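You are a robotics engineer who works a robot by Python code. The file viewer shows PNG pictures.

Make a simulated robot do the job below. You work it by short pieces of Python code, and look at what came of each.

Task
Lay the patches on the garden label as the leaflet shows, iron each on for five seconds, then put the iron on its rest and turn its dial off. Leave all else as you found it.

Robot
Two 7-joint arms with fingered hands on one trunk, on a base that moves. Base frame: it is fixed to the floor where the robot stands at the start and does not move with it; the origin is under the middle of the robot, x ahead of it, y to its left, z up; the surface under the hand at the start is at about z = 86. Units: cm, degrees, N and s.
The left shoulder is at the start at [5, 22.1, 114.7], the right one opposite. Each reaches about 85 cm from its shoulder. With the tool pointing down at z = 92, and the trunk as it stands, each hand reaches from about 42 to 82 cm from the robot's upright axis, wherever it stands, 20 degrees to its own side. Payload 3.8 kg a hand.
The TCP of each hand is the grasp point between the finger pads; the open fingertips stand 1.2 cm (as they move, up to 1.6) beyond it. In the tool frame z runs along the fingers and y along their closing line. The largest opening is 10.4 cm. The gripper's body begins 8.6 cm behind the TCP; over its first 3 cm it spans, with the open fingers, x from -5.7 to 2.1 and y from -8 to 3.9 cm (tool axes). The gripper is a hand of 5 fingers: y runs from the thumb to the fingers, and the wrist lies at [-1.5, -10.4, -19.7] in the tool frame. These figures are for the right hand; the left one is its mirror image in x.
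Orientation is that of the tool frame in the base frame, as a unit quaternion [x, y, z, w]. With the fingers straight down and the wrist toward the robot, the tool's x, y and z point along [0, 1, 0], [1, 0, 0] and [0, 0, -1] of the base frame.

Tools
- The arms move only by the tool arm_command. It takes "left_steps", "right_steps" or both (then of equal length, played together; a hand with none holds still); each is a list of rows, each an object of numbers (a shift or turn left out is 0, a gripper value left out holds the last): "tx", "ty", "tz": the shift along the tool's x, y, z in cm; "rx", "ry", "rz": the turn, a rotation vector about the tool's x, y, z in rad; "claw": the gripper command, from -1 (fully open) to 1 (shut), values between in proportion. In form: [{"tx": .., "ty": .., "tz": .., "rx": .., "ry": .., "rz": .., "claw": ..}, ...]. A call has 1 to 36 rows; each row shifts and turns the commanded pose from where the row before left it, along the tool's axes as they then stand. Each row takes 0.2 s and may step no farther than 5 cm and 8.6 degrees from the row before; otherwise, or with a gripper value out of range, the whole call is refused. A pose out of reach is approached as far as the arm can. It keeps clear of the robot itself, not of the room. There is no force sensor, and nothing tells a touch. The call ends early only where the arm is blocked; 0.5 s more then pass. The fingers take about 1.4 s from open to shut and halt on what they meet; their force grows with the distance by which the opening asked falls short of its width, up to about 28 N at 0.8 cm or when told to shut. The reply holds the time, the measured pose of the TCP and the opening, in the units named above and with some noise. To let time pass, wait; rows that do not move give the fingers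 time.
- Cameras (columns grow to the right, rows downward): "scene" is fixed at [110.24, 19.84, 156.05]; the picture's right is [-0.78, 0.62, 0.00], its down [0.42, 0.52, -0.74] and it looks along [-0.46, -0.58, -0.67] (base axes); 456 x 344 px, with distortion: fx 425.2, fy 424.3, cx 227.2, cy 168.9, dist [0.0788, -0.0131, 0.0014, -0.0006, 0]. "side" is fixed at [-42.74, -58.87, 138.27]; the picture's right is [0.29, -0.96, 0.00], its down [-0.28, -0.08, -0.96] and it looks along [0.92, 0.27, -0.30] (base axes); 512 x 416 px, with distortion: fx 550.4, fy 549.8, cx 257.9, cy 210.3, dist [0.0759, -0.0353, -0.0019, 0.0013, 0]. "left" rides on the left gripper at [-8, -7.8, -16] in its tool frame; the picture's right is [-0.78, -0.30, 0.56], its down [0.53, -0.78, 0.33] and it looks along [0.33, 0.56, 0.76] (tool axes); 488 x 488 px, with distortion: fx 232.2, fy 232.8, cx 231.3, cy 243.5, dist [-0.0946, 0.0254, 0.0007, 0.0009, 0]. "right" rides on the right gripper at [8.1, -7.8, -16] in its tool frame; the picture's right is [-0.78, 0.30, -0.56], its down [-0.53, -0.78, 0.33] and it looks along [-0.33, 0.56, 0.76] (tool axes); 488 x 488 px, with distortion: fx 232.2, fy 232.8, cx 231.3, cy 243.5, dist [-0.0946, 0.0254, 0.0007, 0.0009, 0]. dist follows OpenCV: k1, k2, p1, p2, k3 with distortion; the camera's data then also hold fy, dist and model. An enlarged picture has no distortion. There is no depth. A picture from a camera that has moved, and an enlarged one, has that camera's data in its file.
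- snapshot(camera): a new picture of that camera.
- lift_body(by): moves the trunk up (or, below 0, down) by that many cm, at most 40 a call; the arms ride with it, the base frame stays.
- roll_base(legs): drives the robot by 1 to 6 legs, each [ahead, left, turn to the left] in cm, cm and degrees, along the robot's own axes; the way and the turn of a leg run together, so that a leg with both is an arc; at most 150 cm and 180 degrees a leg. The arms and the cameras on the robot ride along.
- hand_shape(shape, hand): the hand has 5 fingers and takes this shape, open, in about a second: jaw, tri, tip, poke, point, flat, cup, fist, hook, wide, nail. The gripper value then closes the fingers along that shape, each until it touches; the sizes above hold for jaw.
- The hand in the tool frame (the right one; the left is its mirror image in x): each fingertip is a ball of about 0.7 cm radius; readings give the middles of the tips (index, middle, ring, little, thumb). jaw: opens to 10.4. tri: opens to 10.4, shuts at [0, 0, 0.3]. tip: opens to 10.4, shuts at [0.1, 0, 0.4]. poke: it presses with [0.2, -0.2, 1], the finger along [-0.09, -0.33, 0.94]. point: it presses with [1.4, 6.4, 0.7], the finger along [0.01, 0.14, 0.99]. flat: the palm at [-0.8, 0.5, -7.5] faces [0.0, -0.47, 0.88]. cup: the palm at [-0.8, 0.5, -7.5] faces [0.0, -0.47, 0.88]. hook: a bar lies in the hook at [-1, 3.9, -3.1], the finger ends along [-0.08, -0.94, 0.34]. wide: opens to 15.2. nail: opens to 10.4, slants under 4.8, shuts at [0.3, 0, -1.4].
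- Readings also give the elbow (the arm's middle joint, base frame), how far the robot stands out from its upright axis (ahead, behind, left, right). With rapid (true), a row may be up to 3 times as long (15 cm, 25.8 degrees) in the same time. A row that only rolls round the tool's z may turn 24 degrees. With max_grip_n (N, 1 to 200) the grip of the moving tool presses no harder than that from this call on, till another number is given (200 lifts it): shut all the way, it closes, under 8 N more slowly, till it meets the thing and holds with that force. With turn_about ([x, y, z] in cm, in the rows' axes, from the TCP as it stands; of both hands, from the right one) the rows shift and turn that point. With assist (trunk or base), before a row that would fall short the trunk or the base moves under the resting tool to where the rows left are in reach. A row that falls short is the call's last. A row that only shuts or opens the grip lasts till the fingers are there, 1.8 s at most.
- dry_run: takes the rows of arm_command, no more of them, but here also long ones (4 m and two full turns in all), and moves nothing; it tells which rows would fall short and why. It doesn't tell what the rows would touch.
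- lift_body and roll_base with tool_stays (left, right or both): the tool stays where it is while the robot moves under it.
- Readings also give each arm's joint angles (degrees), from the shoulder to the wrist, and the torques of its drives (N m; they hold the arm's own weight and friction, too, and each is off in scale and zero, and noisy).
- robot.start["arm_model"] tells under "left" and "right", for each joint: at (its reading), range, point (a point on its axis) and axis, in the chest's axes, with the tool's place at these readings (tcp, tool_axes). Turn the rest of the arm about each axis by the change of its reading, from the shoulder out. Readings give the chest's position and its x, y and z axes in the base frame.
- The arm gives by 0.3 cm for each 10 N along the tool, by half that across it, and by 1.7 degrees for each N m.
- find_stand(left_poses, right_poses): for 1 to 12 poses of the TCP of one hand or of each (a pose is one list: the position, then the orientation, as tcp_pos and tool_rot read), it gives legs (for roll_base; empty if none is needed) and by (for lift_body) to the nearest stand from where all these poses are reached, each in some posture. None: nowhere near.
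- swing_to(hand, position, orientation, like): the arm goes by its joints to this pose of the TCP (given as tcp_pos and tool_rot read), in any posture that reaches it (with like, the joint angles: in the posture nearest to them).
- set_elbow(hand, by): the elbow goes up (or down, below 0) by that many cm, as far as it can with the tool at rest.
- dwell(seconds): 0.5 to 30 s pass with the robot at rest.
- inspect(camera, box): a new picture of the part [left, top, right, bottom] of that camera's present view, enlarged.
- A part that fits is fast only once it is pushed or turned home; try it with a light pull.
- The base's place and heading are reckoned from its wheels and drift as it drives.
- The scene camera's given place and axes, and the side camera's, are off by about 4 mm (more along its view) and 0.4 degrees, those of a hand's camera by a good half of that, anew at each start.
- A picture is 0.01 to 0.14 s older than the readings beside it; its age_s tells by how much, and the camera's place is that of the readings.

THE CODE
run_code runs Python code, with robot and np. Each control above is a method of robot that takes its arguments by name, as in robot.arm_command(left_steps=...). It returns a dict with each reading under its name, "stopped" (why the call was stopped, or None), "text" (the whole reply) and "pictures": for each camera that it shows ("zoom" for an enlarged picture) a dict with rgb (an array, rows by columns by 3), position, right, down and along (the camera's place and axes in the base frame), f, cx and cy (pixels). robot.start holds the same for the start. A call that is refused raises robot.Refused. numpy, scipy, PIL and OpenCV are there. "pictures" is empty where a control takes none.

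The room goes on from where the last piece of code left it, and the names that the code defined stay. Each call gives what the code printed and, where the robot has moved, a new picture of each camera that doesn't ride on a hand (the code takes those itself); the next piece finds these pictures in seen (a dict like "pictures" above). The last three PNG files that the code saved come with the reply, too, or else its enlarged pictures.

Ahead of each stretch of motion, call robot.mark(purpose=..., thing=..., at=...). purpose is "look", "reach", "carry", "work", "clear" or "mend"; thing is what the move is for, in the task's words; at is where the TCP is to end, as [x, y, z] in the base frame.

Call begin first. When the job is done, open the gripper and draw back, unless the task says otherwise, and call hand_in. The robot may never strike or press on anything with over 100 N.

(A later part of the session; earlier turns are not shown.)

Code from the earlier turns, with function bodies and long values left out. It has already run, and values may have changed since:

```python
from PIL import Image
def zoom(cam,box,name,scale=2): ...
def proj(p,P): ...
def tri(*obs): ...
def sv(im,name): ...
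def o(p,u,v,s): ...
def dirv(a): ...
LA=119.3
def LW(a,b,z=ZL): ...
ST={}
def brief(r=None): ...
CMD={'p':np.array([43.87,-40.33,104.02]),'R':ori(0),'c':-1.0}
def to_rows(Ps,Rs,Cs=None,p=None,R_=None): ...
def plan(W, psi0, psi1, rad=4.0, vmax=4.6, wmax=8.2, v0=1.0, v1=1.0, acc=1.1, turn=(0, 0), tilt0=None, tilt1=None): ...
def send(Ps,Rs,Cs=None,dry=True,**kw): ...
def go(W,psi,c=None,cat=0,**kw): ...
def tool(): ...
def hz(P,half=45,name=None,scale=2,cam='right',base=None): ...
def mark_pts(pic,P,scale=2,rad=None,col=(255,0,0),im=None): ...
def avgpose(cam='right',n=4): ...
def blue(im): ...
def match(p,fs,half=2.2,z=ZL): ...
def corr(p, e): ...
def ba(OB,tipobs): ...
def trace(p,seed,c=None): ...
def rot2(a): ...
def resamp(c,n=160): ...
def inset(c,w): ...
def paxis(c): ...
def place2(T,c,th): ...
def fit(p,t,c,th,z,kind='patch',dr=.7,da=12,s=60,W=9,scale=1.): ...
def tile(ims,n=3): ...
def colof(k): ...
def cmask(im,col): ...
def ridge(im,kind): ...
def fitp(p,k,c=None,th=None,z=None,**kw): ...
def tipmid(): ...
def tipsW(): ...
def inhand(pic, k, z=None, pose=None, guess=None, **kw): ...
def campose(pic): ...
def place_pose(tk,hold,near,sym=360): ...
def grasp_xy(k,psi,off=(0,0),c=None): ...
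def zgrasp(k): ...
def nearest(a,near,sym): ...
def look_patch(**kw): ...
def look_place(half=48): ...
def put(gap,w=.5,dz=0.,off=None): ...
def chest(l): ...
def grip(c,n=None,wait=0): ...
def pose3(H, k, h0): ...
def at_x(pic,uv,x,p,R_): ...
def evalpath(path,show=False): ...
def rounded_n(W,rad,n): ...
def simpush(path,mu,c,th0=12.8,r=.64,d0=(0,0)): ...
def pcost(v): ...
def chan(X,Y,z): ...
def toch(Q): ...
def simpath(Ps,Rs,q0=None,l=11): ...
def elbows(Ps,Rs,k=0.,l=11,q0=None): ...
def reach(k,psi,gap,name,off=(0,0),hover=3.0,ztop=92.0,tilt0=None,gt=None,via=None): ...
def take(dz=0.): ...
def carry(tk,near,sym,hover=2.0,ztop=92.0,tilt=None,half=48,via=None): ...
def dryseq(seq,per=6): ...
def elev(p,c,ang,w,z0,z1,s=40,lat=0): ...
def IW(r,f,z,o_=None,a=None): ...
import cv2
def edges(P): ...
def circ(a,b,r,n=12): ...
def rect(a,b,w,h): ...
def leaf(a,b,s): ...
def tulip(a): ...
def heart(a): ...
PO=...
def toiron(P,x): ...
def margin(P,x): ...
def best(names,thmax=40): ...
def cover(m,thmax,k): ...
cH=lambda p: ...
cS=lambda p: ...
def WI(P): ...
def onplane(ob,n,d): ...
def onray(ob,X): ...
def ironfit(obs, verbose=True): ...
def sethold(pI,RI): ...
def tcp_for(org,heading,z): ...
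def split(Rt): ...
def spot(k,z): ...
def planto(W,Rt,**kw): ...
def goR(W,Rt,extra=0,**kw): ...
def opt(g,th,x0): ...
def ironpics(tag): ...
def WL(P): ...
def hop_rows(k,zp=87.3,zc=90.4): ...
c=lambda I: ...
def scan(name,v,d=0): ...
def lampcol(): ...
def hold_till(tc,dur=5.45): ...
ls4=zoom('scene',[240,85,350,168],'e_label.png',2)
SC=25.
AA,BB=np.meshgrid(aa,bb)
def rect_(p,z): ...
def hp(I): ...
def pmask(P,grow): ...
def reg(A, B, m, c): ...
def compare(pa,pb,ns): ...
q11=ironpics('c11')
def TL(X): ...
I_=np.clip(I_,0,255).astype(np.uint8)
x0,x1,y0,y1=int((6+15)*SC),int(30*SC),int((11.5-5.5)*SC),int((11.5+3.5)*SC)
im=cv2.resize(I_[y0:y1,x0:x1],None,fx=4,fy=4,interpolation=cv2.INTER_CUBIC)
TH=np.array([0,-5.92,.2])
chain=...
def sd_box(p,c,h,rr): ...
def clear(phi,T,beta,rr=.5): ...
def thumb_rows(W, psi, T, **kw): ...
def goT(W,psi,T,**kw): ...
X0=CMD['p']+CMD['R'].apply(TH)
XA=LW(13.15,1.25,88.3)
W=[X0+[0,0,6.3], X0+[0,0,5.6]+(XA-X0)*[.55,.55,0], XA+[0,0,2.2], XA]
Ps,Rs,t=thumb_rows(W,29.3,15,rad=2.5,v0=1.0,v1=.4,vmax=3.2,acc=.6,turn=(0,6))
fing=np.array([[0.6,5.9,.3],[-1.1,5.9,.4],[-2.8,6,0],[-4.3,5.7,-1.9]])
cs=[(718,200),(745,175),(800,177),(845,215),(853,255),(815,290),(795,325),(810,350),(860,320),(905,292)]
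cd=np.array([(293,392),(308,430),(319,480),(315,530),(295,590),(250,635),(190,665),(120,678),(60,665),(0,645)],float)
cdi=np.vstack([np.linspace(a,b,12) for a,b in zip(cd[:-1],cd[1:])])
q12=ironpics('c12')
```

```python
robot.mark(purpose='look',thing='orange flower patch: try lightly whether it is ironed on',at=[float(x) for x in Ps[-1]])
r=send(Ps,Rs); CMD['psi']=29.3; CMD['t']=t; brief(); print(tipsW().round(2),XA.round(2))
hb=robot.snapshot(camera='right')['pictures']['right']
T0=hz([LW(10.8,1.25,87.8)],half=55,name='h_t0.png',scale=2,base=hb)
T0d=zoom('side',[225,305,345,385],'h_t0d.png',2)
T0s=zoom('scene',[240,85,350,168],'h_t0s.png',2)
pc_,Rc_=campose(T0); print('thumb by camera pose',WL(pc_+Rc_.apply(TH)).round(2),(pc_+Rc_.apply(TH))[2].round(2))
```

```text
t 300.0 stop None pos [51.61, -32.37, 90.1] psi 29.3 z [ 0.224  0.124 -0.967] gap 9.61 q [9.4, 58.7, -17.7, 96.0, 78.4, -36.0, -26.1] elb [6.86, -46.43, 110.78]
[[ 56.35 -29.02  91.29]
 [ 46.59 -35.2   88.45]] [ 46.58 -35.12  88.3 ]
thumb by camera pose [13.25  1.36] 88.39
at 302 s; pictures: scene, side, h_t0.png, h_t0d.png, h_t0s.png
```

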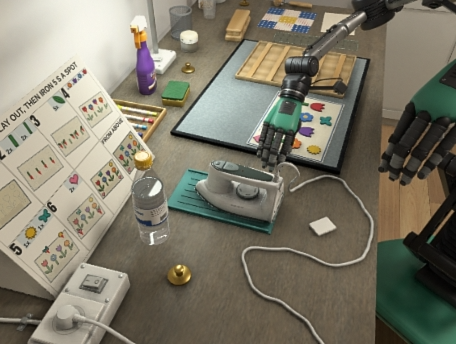

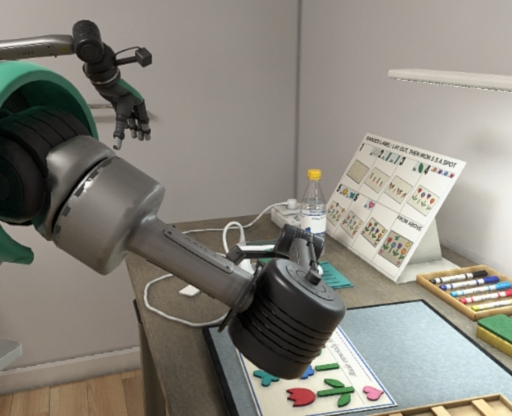

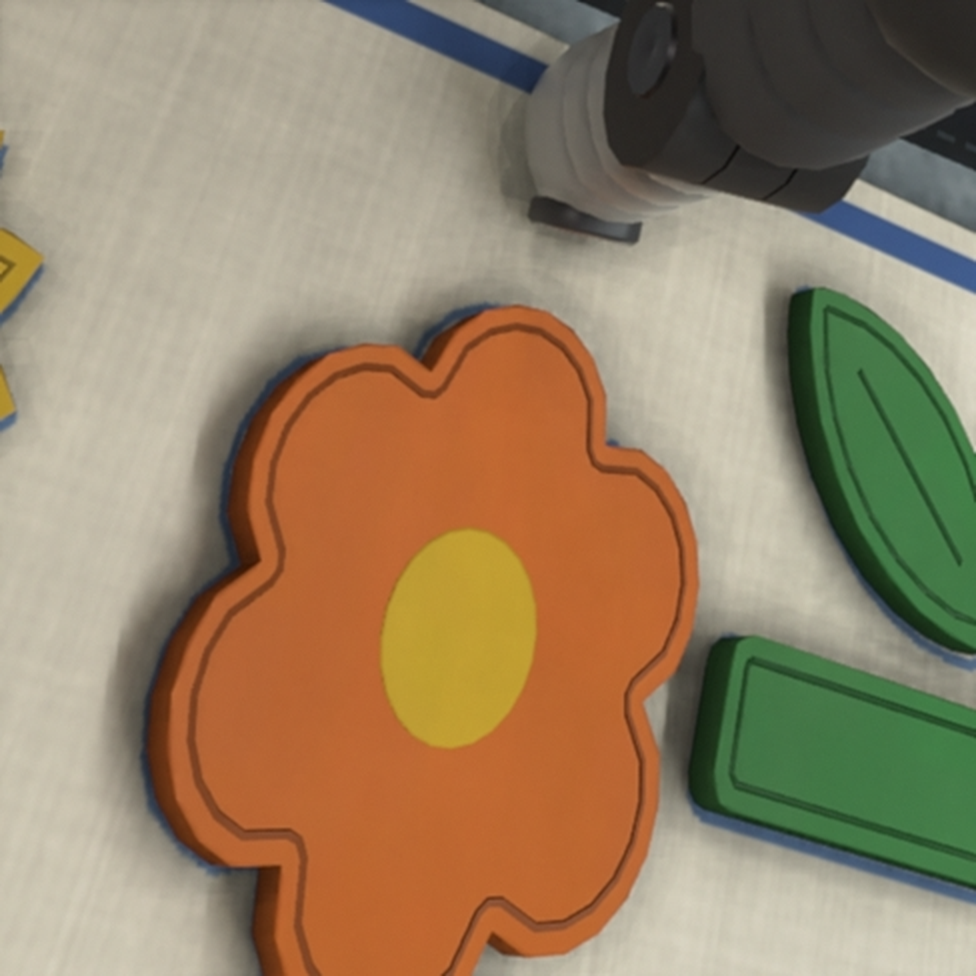

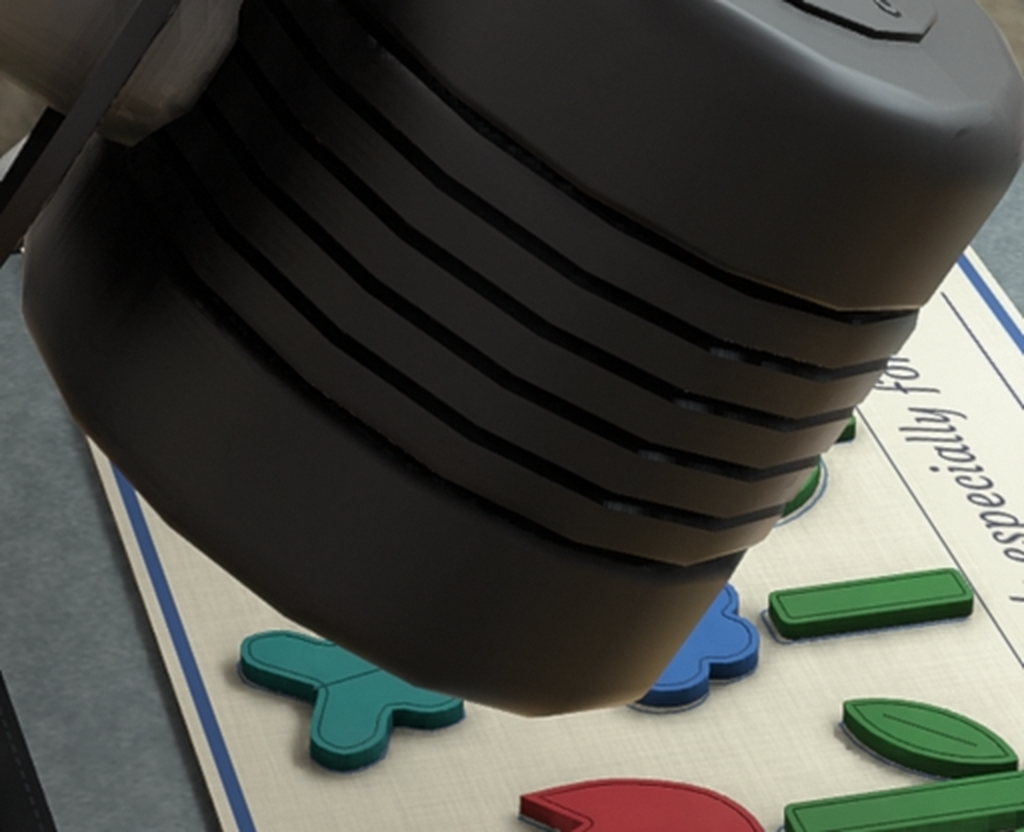

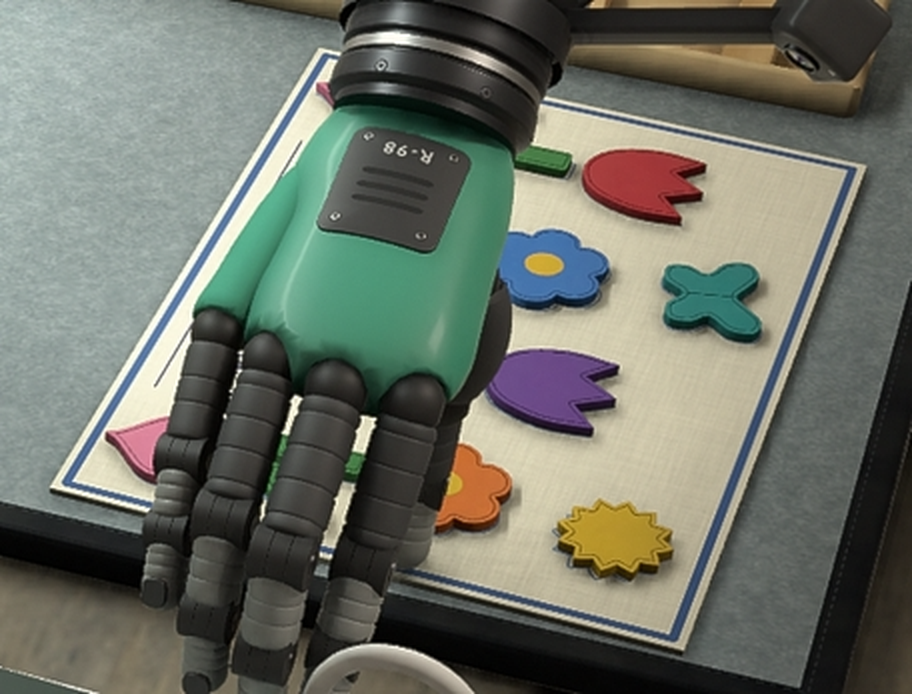

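```python
Rt=CMD['R']; Ps=[LW(a_,1.25,z_)-Rt.apply(TH) for a_,z_ in((12.8,88.2),(12.48,88.18),(12.2,88.18))]
r=send(Ps,[Rt]*3); brief(); print(tipsW().round(2),ST['right_joint torques'])
hb=robot.snapshot(camera='right')['pictures']['right']
T1=hz([LW(10.3,1.25,87.8)],half=55,name='h_t1.png',scale=2,base=hb)
T1s=zoom('scene',[240,85,350,168],'h_t1s.png',2)
compare(cS(T0s),cS(T1s),['sun','pur','blue','but','red'])
```

```text
t 305.8 stop None pos [50.84, -32.75, 90.06] psi 29.2 z [ 0.225  0.121 -0.967] gap 9.19 q [7.1, 60.3, -16.4, 97.1, 79.6, -35.1, -26.5] elb [6.27, -46.97, 111.35]
[[ 55.59 -29.41  91.24]
 [ 46.53 -35.17  88.42]] [6.58, 9.31, 5.12, 3.08, 0.01, 0.28, -0.02]
  label [-0.21  0.02] 0.005 91943 {'sun': [-0.12, 0.0], 'pur': [-0.12, -0.0], 'blue': [-0.11, 0.0], 'but': [-0.09, 0.01], 'red': [-0.11, -0.0]}
at 307 s; pictures: scene, side, h_t1.png, h_t1s.png
```

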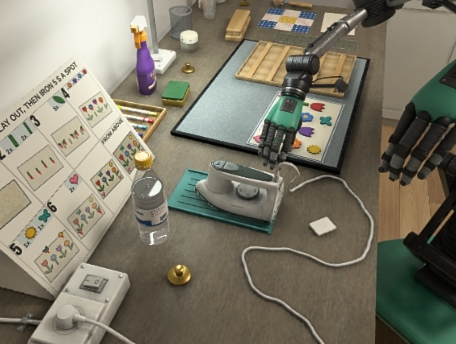

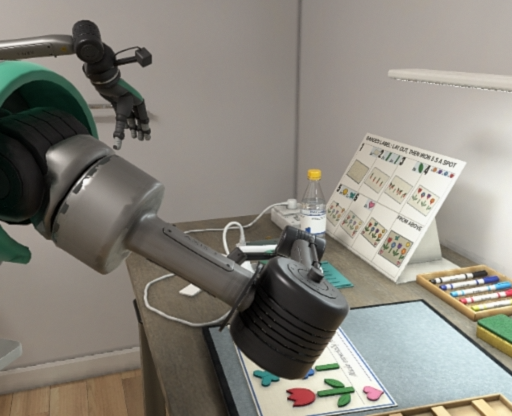

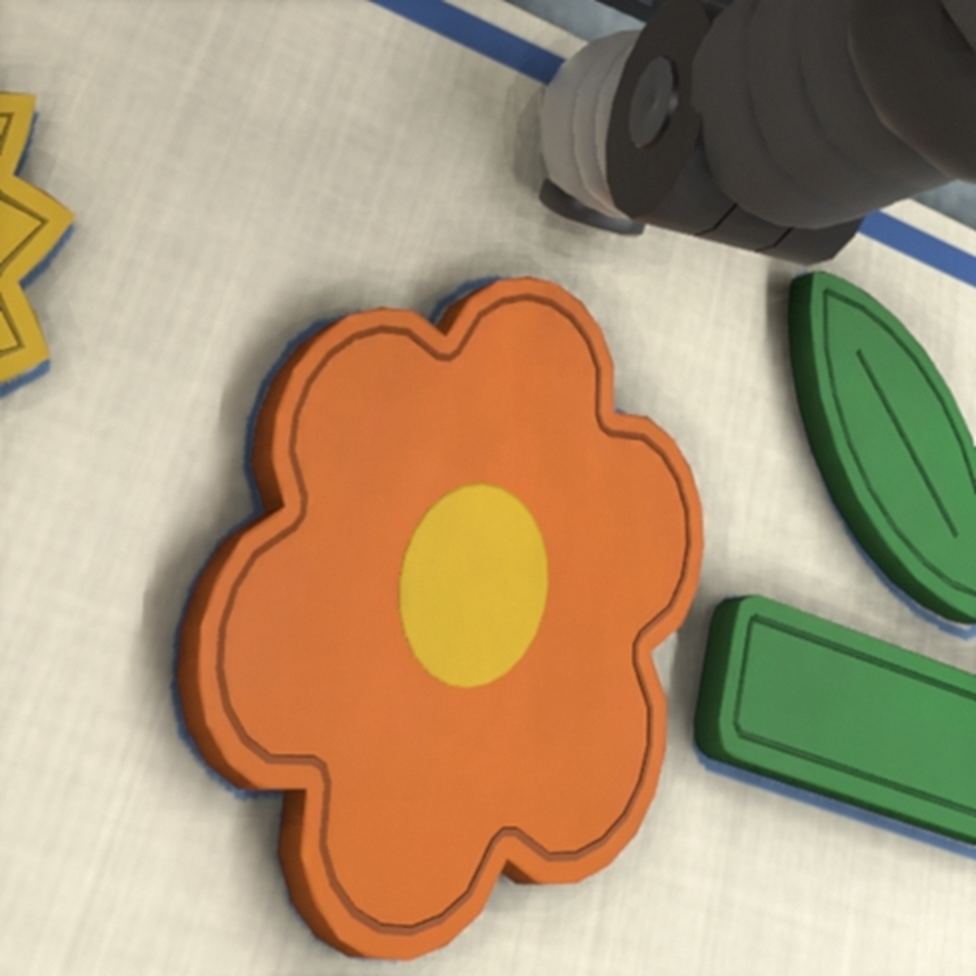

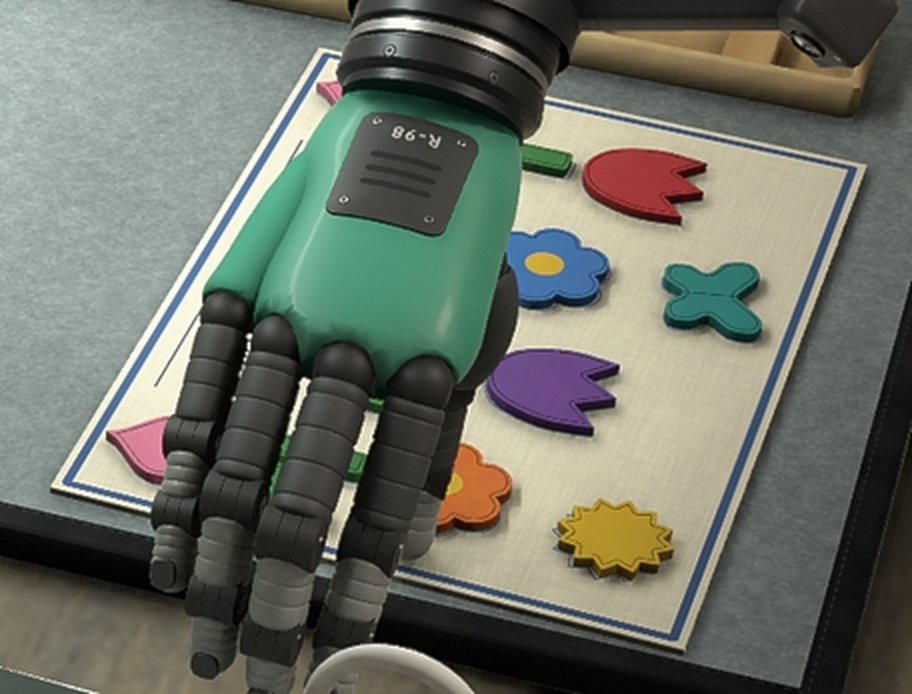

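```python
robot.mark(purpose='mend',thing='orange flower patch: try lightly whether it is ironed on',at=[float(x) for x in LW(12.25,1.25,88.46)-Rt.apply(TH)])
Ps=[LW(a_,1.25,z_)-Rt.apply(TH) for a_,z_ in((12.65,88.25),(12.85,88.42),(12.8,88.48),(12.5,88.48),(12.25,88.48))]
r=send(Ps,[Rt]*5); brief(); print(tipsW().round(2),WL(tipsW()[1]).round(2),ST['right_fingertips'][4],ST['right_joint torques'])
hb=robot.snapshot(camera='right')['pictures']['right']
T2=hz([LW(10.3,1.25,87.8)],half=55,name='h_t2.png',scale=2,base=hb)
T2s=zoom('scene',[240,85,350,168],'h_t2s.png',2)
compare(cS(T1s),cS(T2s),['sun','pur','blue','but','red'])
```

```text
t 309.1 stop None pos [50.85, -32.72, 90.11] psi 29.3 z [ 0.225  0.126 -0.966] gap 10.0 q [6.9, 60.3, -16.2, 97.3, 79.8, -35.0, -26.6] elb [6.41, -47.02, 111.5]
[[ 55.59 -29.37  91.31]
 [ 45.98 -35.42  88.43]] [12.48  1.28] [0.03, -5.82, 0.19] [9.47, 9.12, 6.34, 3.51, 0.21, 0.76, -0.01]
  label [-0.39 -0.05] -0.001 108372 {'sun': [-0.02, 0.01], 'pur': [-0.0, 0.01], 'blue': [-0.04, 0.04], 'but': [-0.04, -0.01], 'red': [-0.01, 0.01]}
at 310 s; pictures: scene, side, h_t2.png, h_t2s.png
```

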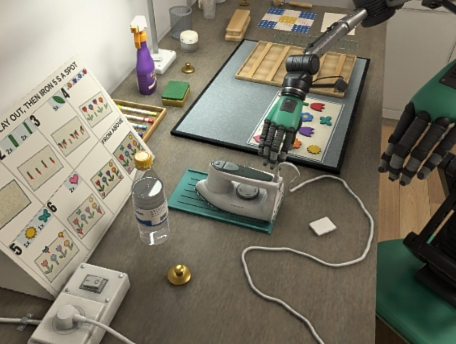

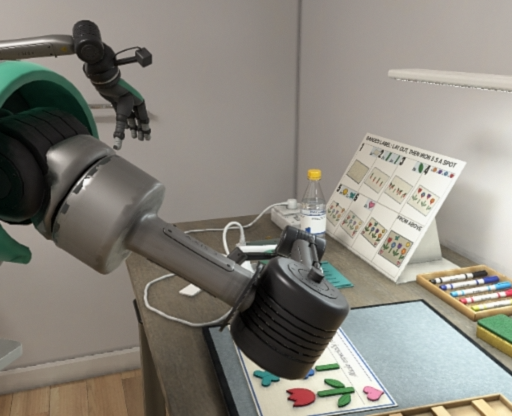

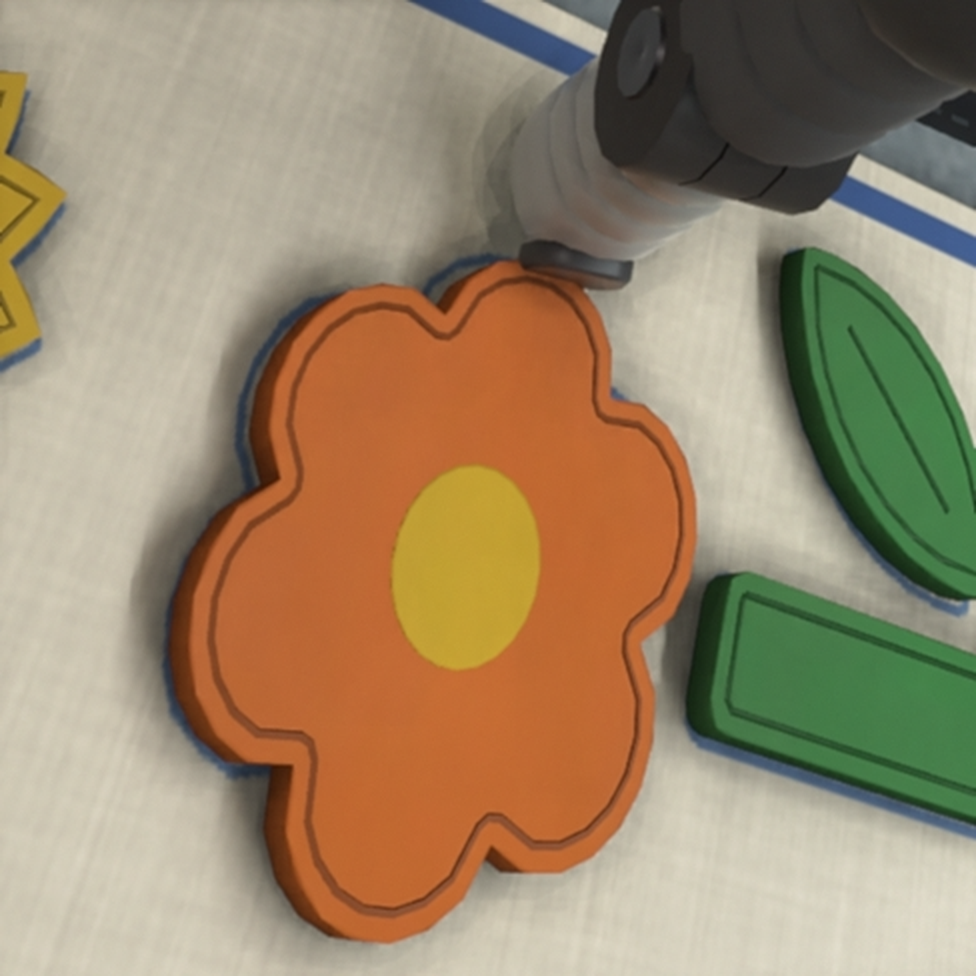

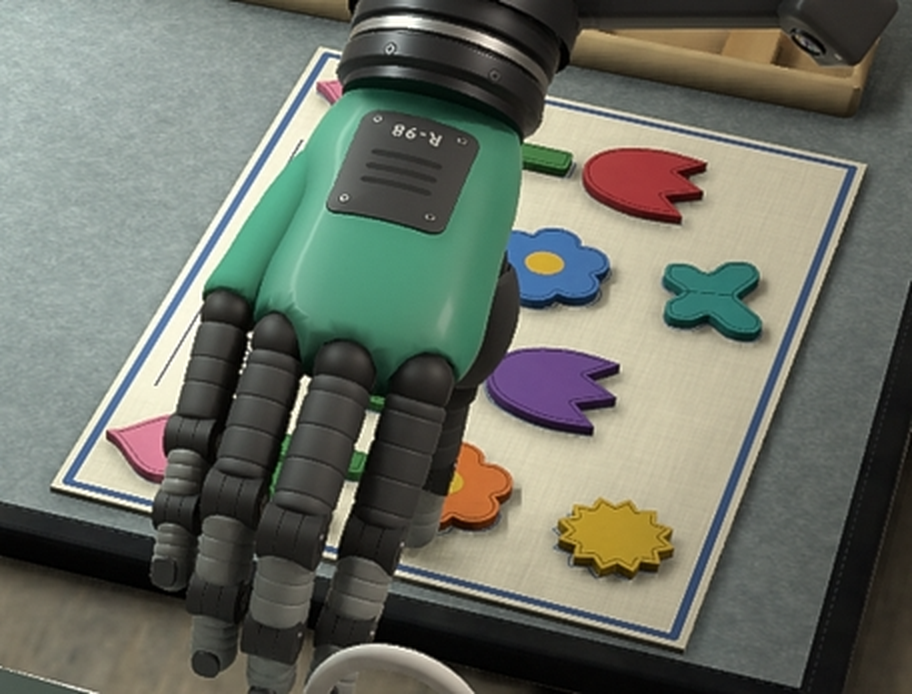

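```python
robot.mark(purpose='look',thing='orange flower patch: try lightly whether it is ironed on',at=[float(x) for x in LW(12.0,1.25,88.5)-Rt.apply(TH)])
r=send([LW(12.0,1.25,88.5)-Rt.apply(TH)],[Rt]); brief(); print(tipsW().round(2),WL(tipsW()[1]).round(2),ST['right_fingertips'][4],ST['right_joint torques'])
hb=robot.snapshot(camera='right')['pictures']['right']
T3=hz([LW(10.3,1.25,87.8)],half=55,name='h_t3.png',scale=2,base=hb)
T3s=zoom('scene',[240,85,350,168],'h_t3s.png',2)
compare(cS(T2s),cS(T3s),['sun','pur','blue','but','red'])
for A_,B_ in((T0,T1),(T1,T2),(T2,T3)): compare(cH(A_),cH(B_),['ora','S2','f5'])
```

```text
t 311.7 stop None pos [50.49, -32.87, 90.14] psi 29.3 z [ 0.225  0.126 -0.966] gap 9.69 q [6.1, 60.9, -15.8, 97.7, 80.2, -34.7, -26.7] elb [5.81, -47.38, 111.67]
[[ 55.23 -29.52  91.34]
 [ 45.66 -35.55  88.47]] [12.14  1.33] [0.03, -5.77, 0.19] [8.56, 8.65, 6.85, 3.51, 0.32, 0.9, -0.05]
  label [-0.09 -0.09] 0.064 75721 {'sun': [-0.76, -0.07], 'pur': [-1.08, 1.02], 'blue': [-3.17, 0.32], 'but': [-2.0, -0.06], 'red': [-1.09, 0.25]}
  label [-3.86  4.97] -2.559 455 {'ora': [1.27, -1.02], 'S2': [3.11, -1.15], 'f5': [2.84, -0.1]}
  label [ 2.19 -4.16] 2.417 967 {'ora': [-0.61, 1.07], 'S2': [-2.24, 0.38], 'f5': [-2.6, -0.5]}
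  label [-1.65 -4.37] 1.88 648 {'ora': [-0.36, 0.88], 'S2': [-1.98, 0.72], 'f5': [-1.96, 0.02]}
at 313 s; pictures: scene, side, h_t3.png, h_t3s.png
```

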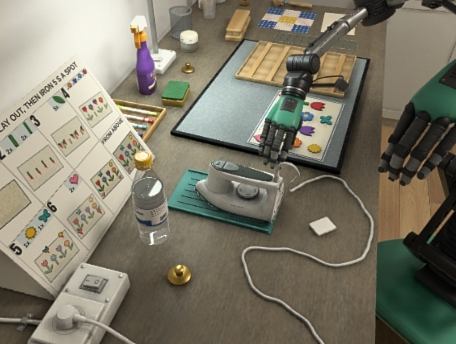

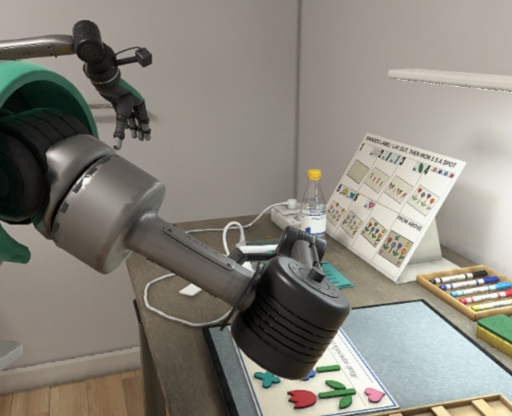

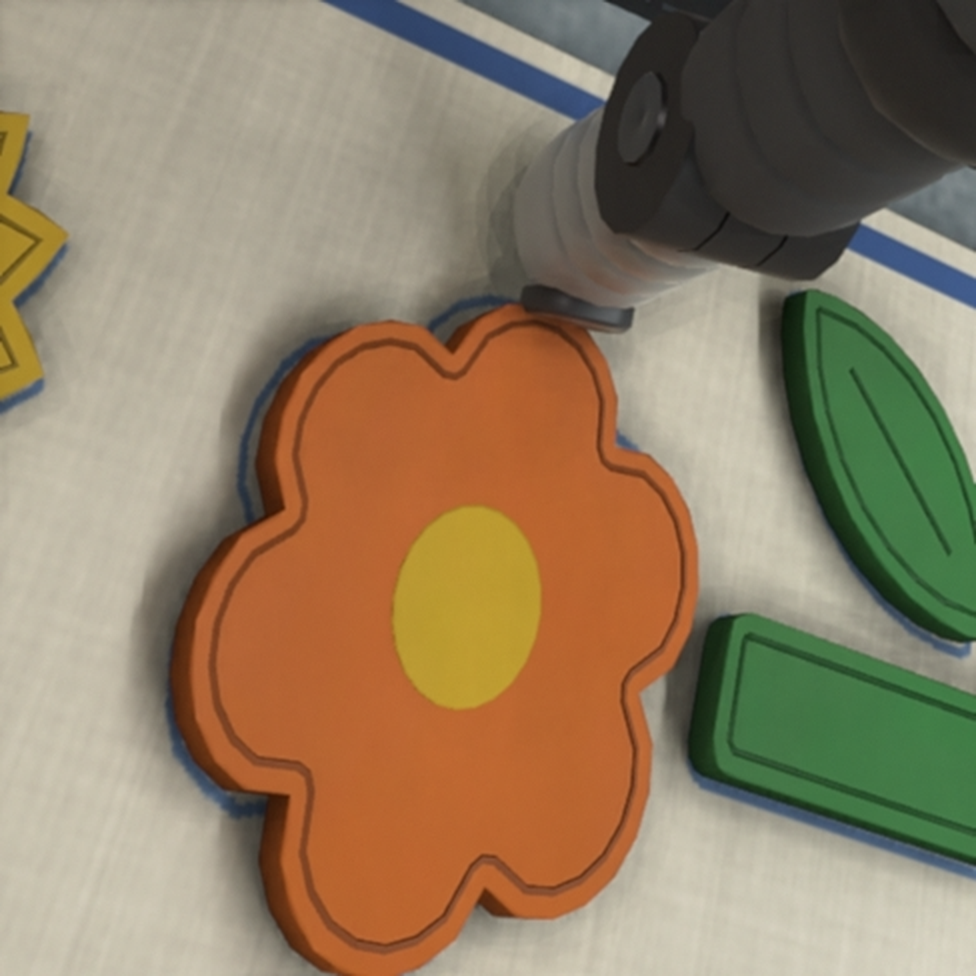

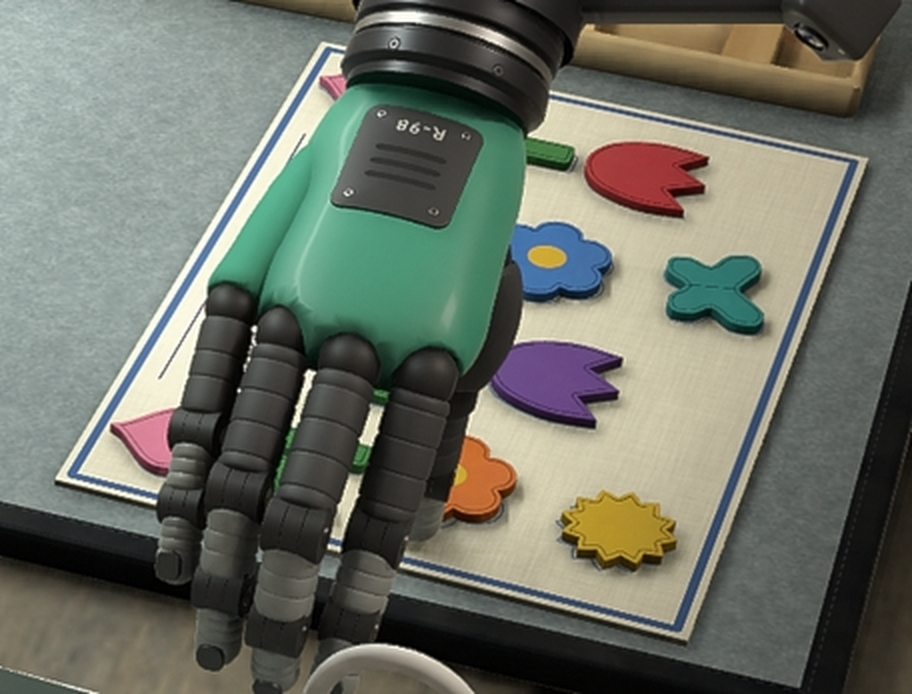

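```python
ob12=[('hand',cH(q12[0]),dict(arrow=(388,569),c=(325,616),z0=(437,693),lamp=(654,409),C=(400,489),N=(470,532),hcR=(19,480))),
 ('side',q12[2],dict(arrow=(481,416),c=(476,443),z0=(541,440),H=(606,433),sR=(324,441),btn=(619,247))),
 ('scene',cS(q12[1]),dict(cl=(428,436),zl=(509,452),SILK=(536,369),WOOL=(583,342),sL=(704,477),sT=(736,348),sR=(752,365),hcL=(684,551),nose=(204,334)))]
pI12,RI12=ironfit(ob12); M=RI12.as_matrix(); IA2=np.degrees(np.arctan2(M[1,1],M[0,1])); IO2=(pI12-dirv(IA2))[:2]
I2=lambda r_,f_,z_:IW(r_,f_,z_,IO2,IA2)
def W2(P): d=np.array(P,float)-np.r_[IO2,0]; return np.array([d@dirv(IA2-90),d@dirv(IA2),d[2]])
def ring(R_,z_,c=(0,-.5)): return np.array([I2(c[0]+R_*np.cos(t_),c[1]+R_*np.sin(t_),z_) for t_ in np.linspace(0,2*np.pi,73)])
def over(p,name,S=2):
    im=np.array(Image.fromarray(p['rgb'].astype(np.uint8)).resize((p['rgb'].shape[1]*S,p['rgb'].shape[0]*S),Image.LANCZOS))
    for R_,z_,col in((2.6,91.0,(255,0,0)),(2.6,90.05,(255,200,0))):
        for uv in (proj(p,ring(R_,z_))+.5)*S-.5: cv2.circle(im,(int(round(uv[0])),int(round(uv[1]))),1,col,-1)
    sv(im,name)
Ds=hz([I2(0,-.5,91)],half=22,cam='scene'); over(cS(Ds),'i_s.png'); over(cH(q12[0]),'i_h.png')
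im=q12[2]; over(dict(im),'i_d.png',4); I_=cv2.imread('i_d.png'); cv2.imwrite('i_d.png',I_[560:980,660:1260])
PSD=IA2+90; TD=48
def dial_pt(phi,off,beta=40):
    b_=np.radians(beta); Rr=2.6+(.7+off)*np.cos(b_); return I2(Rr*np.cos(np.radians(phi)),-.5+Rr*np.sin(np.radians(phi)),91.0+(.7+off)*np.sin(b_))
XS=dial_pt(-50,0)+dirv(IA2-90)*1.8+[0,0,.9]
X0=CMD['p']+CMD['R'].apply(TH)
WD=[X0+dirv(LA-90)*.7+[0,0,.5],X0+dirv(LA-90)*1.6+[0,0,3.0],XS+dirv(IA2-90)*4.5+[0,0,1.3],XS]
Ps,Rs,t=thumb_rows(WD,PSD,TD,rad=2.5,v0=.6,v1=.5,vmax=3.0,acc=.5,turn=(2,4.5))
for P,R_ in zip(Ps,Rs): print(W2(P+R_.apply(TH)).round(1),W2(P+R_.apply(fing[0])).round(1),W2(P+R_.apply(fing[3])).round(1))
Pd=[dial_pt(ph,0)-Rs[-1].apply(TH) for ph in(-50,0,58)]
print(robot.dry_run(right_steps=to_rows(Ps+Pd,Rs+[Rs[-1]]*3))['text'])
```

```text
sole pt [ 66.51 -30.08  86.47] heading -60.4 pitch(nose up) 0.3 roll(right up) 0.6 res [0.1  0.12 0.08 0.12 0.14 0.09 0.07 0.05 0.1  0.09 0.14 0.07 0.09 0.09
 0.04 0.05 0.03 0.07 0.23 0.11 0.08 0.2 ]
[20.4 -4.5 89.1] [ 9. -5. 92.] [ 9.7 -0.1 94.1]
[19.8 -4.5 90.2] [ 8.4 -5.  93.2] [ 9.2 -0.1 95.3]
[18.7 -4.3 91.4] [ 7.5 -4.9 95.3] [ 8.5  0.  97.3]
[16.6 -4.1 92. ] [ 5.9 -4.6 97. ] [ 7.   0.3 98.9]
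[14.2 -3.7 92.5] [ 4.1 -4.3 98.7] [  5.4   0.6 100.5]
[11.7 -3.4 93. ] [  2.4  -4.  100.3] [  4.    0.9 101.9]
[ 9.3 -3.1 93.4] [  0.9  -3.7 101.7] [  2.6   1.2 103.1]
[ 7.2 -2.9 93.2] [ -0.8  -3.5 102. ] [  1.    1.4 103.3]
[ 5.6 -2.9 92.9] [ -2.4  -3.5 101.6] [ -0.6   1.4 102.9]
[ 4.5 -2.9 92.5] [ -3.5  -3.5 101.3] [ -1.7   1.4 102.6]
[ 3.8 -2.9 92.3] [ -4.2  -3.5 101.1] [ -2.4   1.4 102.4]
every row is in reach
right fingertips at the last pose, as now bent (base frame): [[72.3, -27.3, 100.1], [73.2, -28.7, 100.1], [73.9, -30.3, 100.4], [73.2, -32.5, 101.5], [65.5, -31.9, 91.3]]
at 314 s; pictures: scene, side, i_s.png, i_h.png, i_d.png
```

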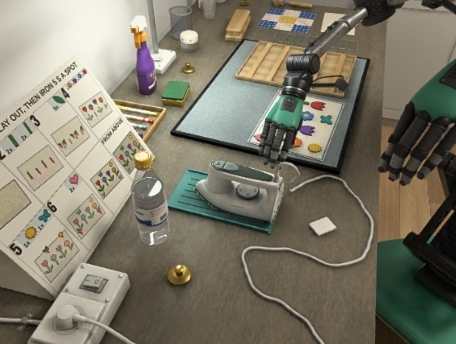

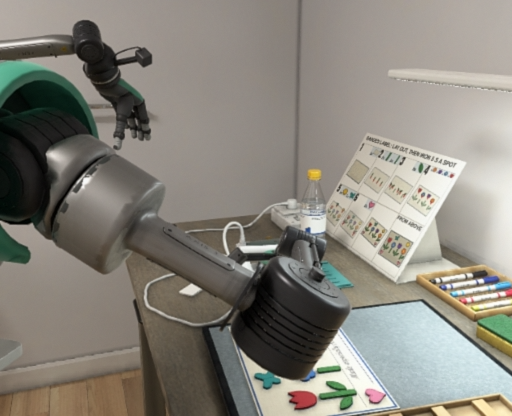

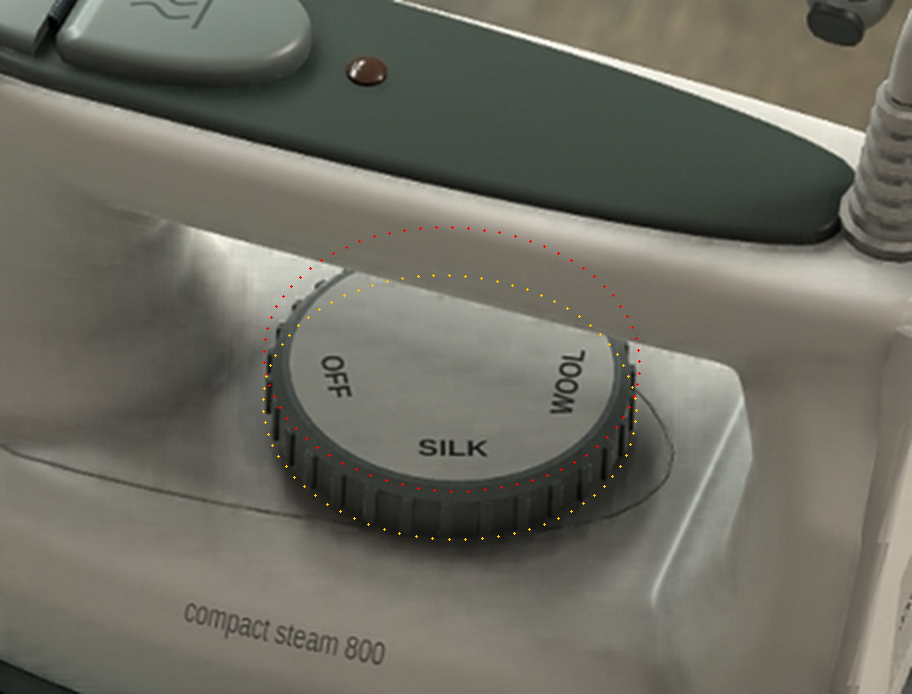

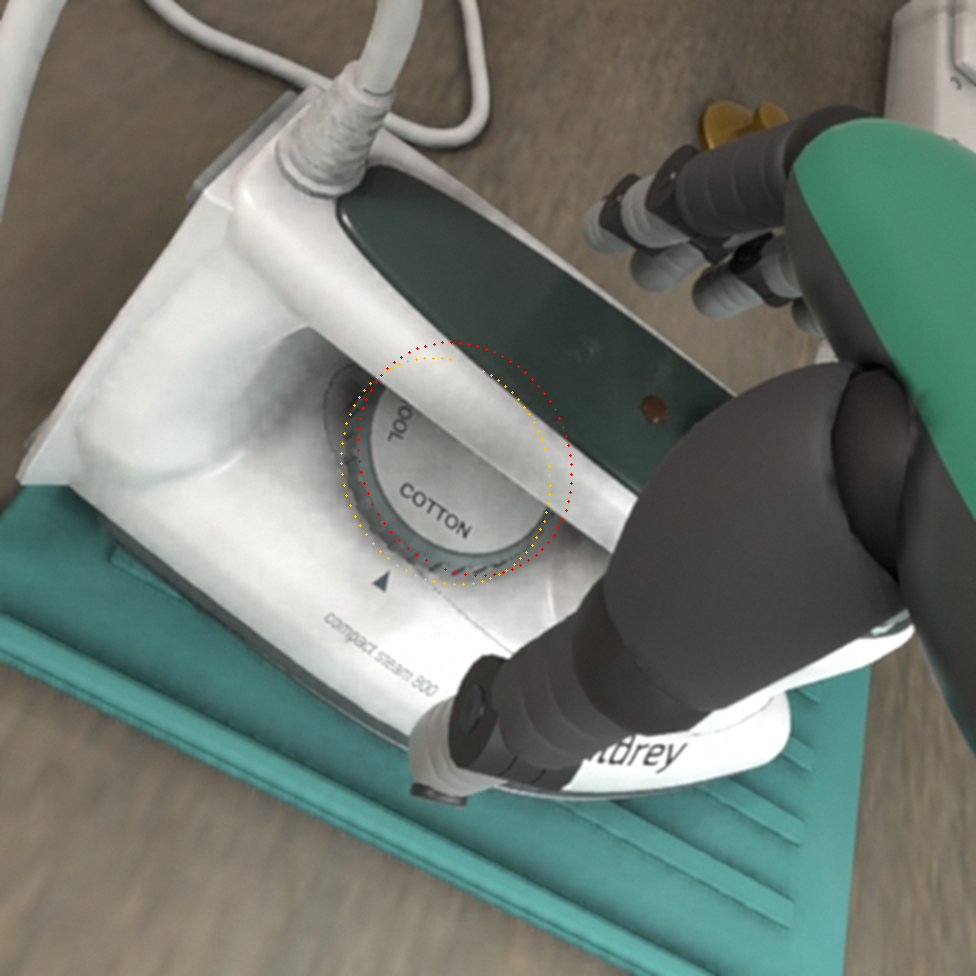

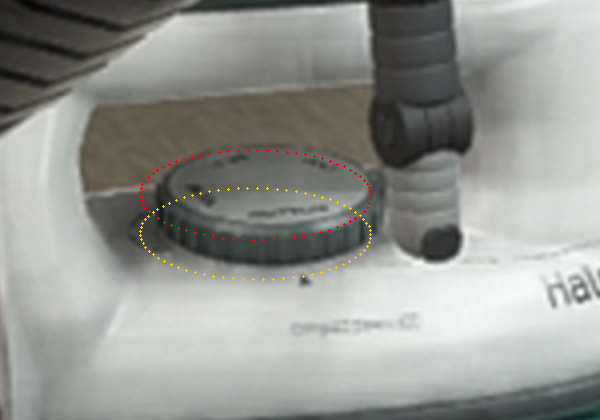

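```python
robot.mark(purpose='reach',thing="iron's dial",at=[float(x) for x in Ps[-1]])
r=send(Ps,Rs); CMD['psi']=PSD; CMD['t']=t; brief(); print(W2(tipsW()[1]).round(2),W2(XS).round(2),ST['right_fingertips'][4])
D0h=hz([I2(2,-.5,91.5)],half=60,name='j_h.png',scale=2)
D0s=zoom('scene',[200,160,290,228],'j_s.png',2)
L5=zoom('scene',[240,85,350,168],'j_l.png',2)
```

```text
t 317.0 stop None pos [64.68, -26.6, 96.8] psi 29.5 z [ 0.643  0.372 -0.669] gap 9.99 q [22.6, 29.1, -6.6, 73.9, 105.5, -33.0, -76.3] elb [13.91, -35.82, 103.4]
[ 3.74 -2.92 92.19] [ 3.82 -2.9  92.35] [-0.02, -6.01, 0.21]
at 317 s; pictures: scene, side, j_h.png, j_s.png, j_l.png
```

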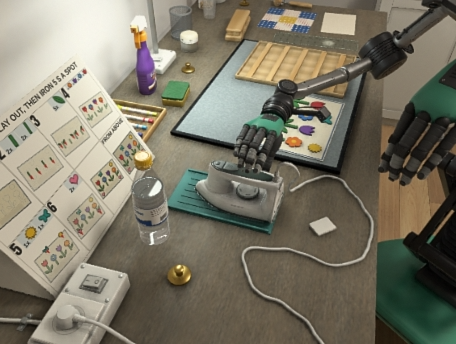

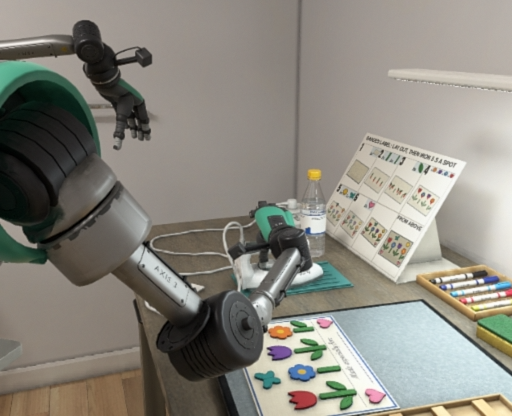

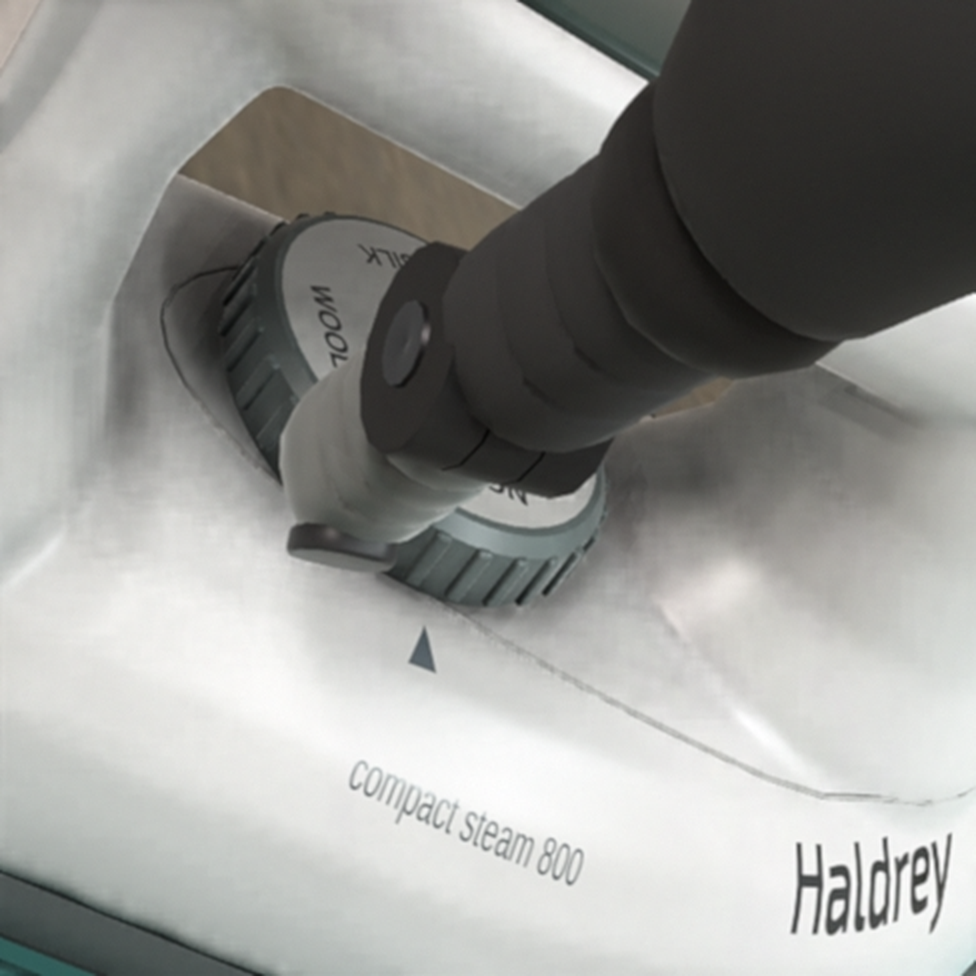

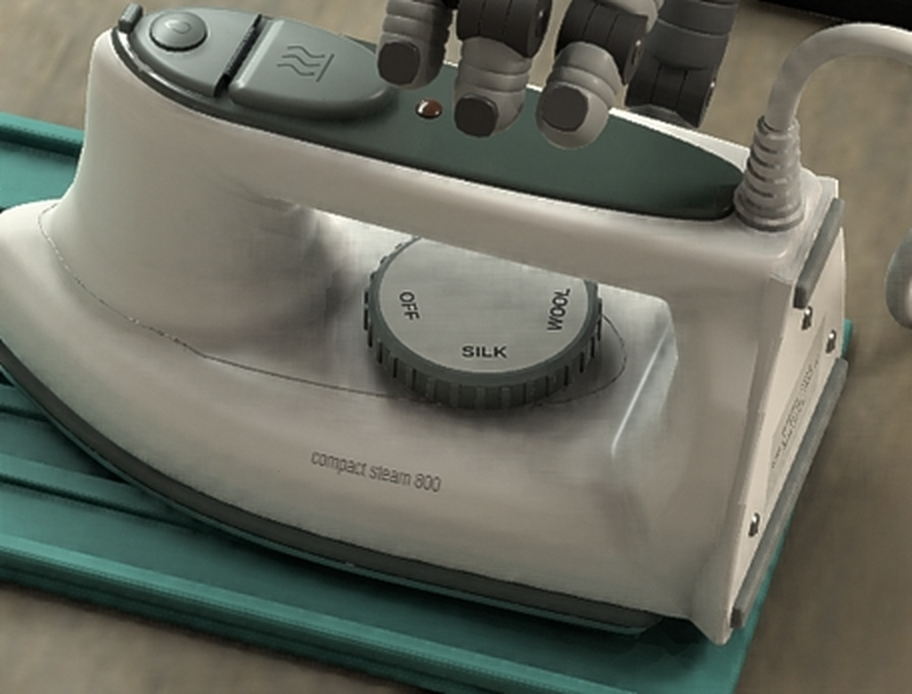

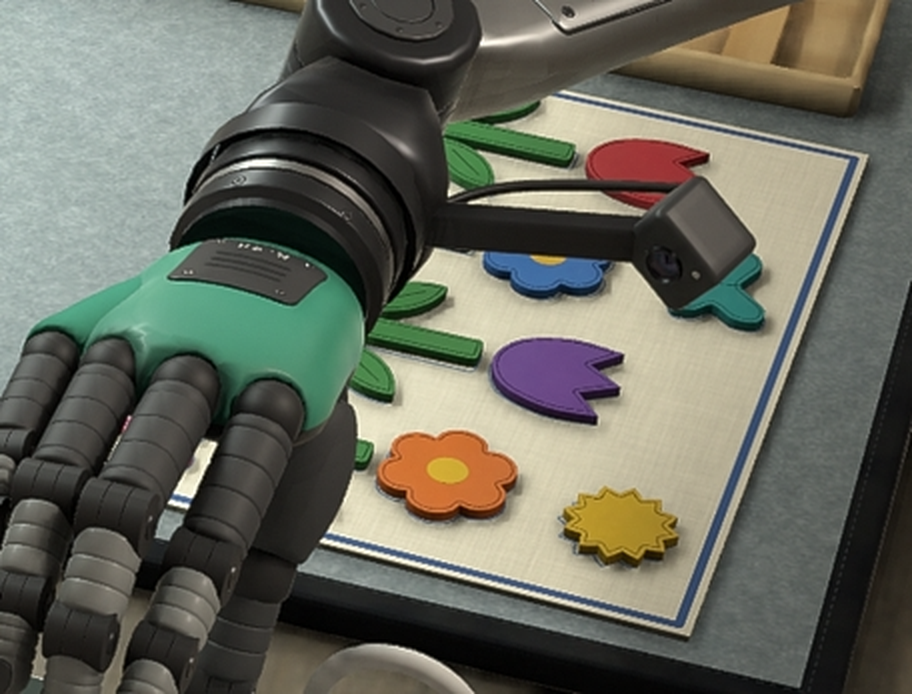

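```python
def reg2(A,B,m,c,x0):
    x=np.array([x0[0]*SC/10,-x0[1]*SC/10,0.]); gy,gx=np.gradient(A,axis=(0,1)); X,Y=np.meshgrid(np.arange(A.shape[1],dtype=np.float32),np.arange(A.shape[0],dtype=np.float32))
    cx,cy=(c[0]+15)*SC,(11.5-c[1])*SC; dx=(X-cx)[m][:,None]; dy=(Y-cy)[m][:,None]
    J=np.stack([gx[m],gy[m],-dy*gx[m]+dx*gy[m]],-1).reshape(-1,3)
    for it in range(40):
        Bw=cv2.remap(B,(X+x[0]-x[2]*(Y-cy)).astype(np.float32),(Y+x[1]+x[2]*(X-cx)).astype(np.float32),cv2.INTER_CUBIC)
        e=(Bw-A)[m].ravel(); w=1/(1+(e/.08)**2); x-=np.linalg.solve((J*w[:,None]).T@J,(J*w[:,None]).T@e)
    return np.array([x[0]/SC*10,-x[1]/SC*10,-np.degrees(x[2])]).round(2)
Ha=hp(rect_(cS(ls4),87.85)[0]); Hb=hp(rect_(cS(L5),87.85)[0])
for n in('ora','sun','pur'): print(n,reg2(Ha,Hb,pmask(PO[n],.05),PO[n].mean(0),(-4.5,0)))
Ha=hp(rect_(cS(ls4),87.45)[0]); Hb=hp(rect_(cS(L5),87.45)[0])
m=((BB>9.2)&(BB<10.1)&(np.abs(AA)<13.5))|((AA>13.2)&(AA<14.0)&(BB>5.5)&(BB<10))|((AA<-13.2)&(AA>-14.0)&(BB>1)&(BB<10))
print('label at the flower',reg2(Ha,Hb,m,PO['ora'].mean(0),(-4.5,0)))
c=lambda I,dx,dy:cv2.resize(I['rgb'][205+dy:300+dy,160+dx:350+dx].astype(np.uint8),None,fx=5,fy=5,interpolation=cv2.INTER_CUBIC)
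sv(np.vstack([c(ls4,0,0),c(L5,3,-6)]),'j_cmp.png')
```

```text
ora [-6.51 -0.01 -0.28]
sun [-6.62  0.    0.17]
pur [-6.56 -0.2  -0.59]
label at the flower [-6.49 -0.01  0.15]
at 317 s; pictures: j_cmp.png
```

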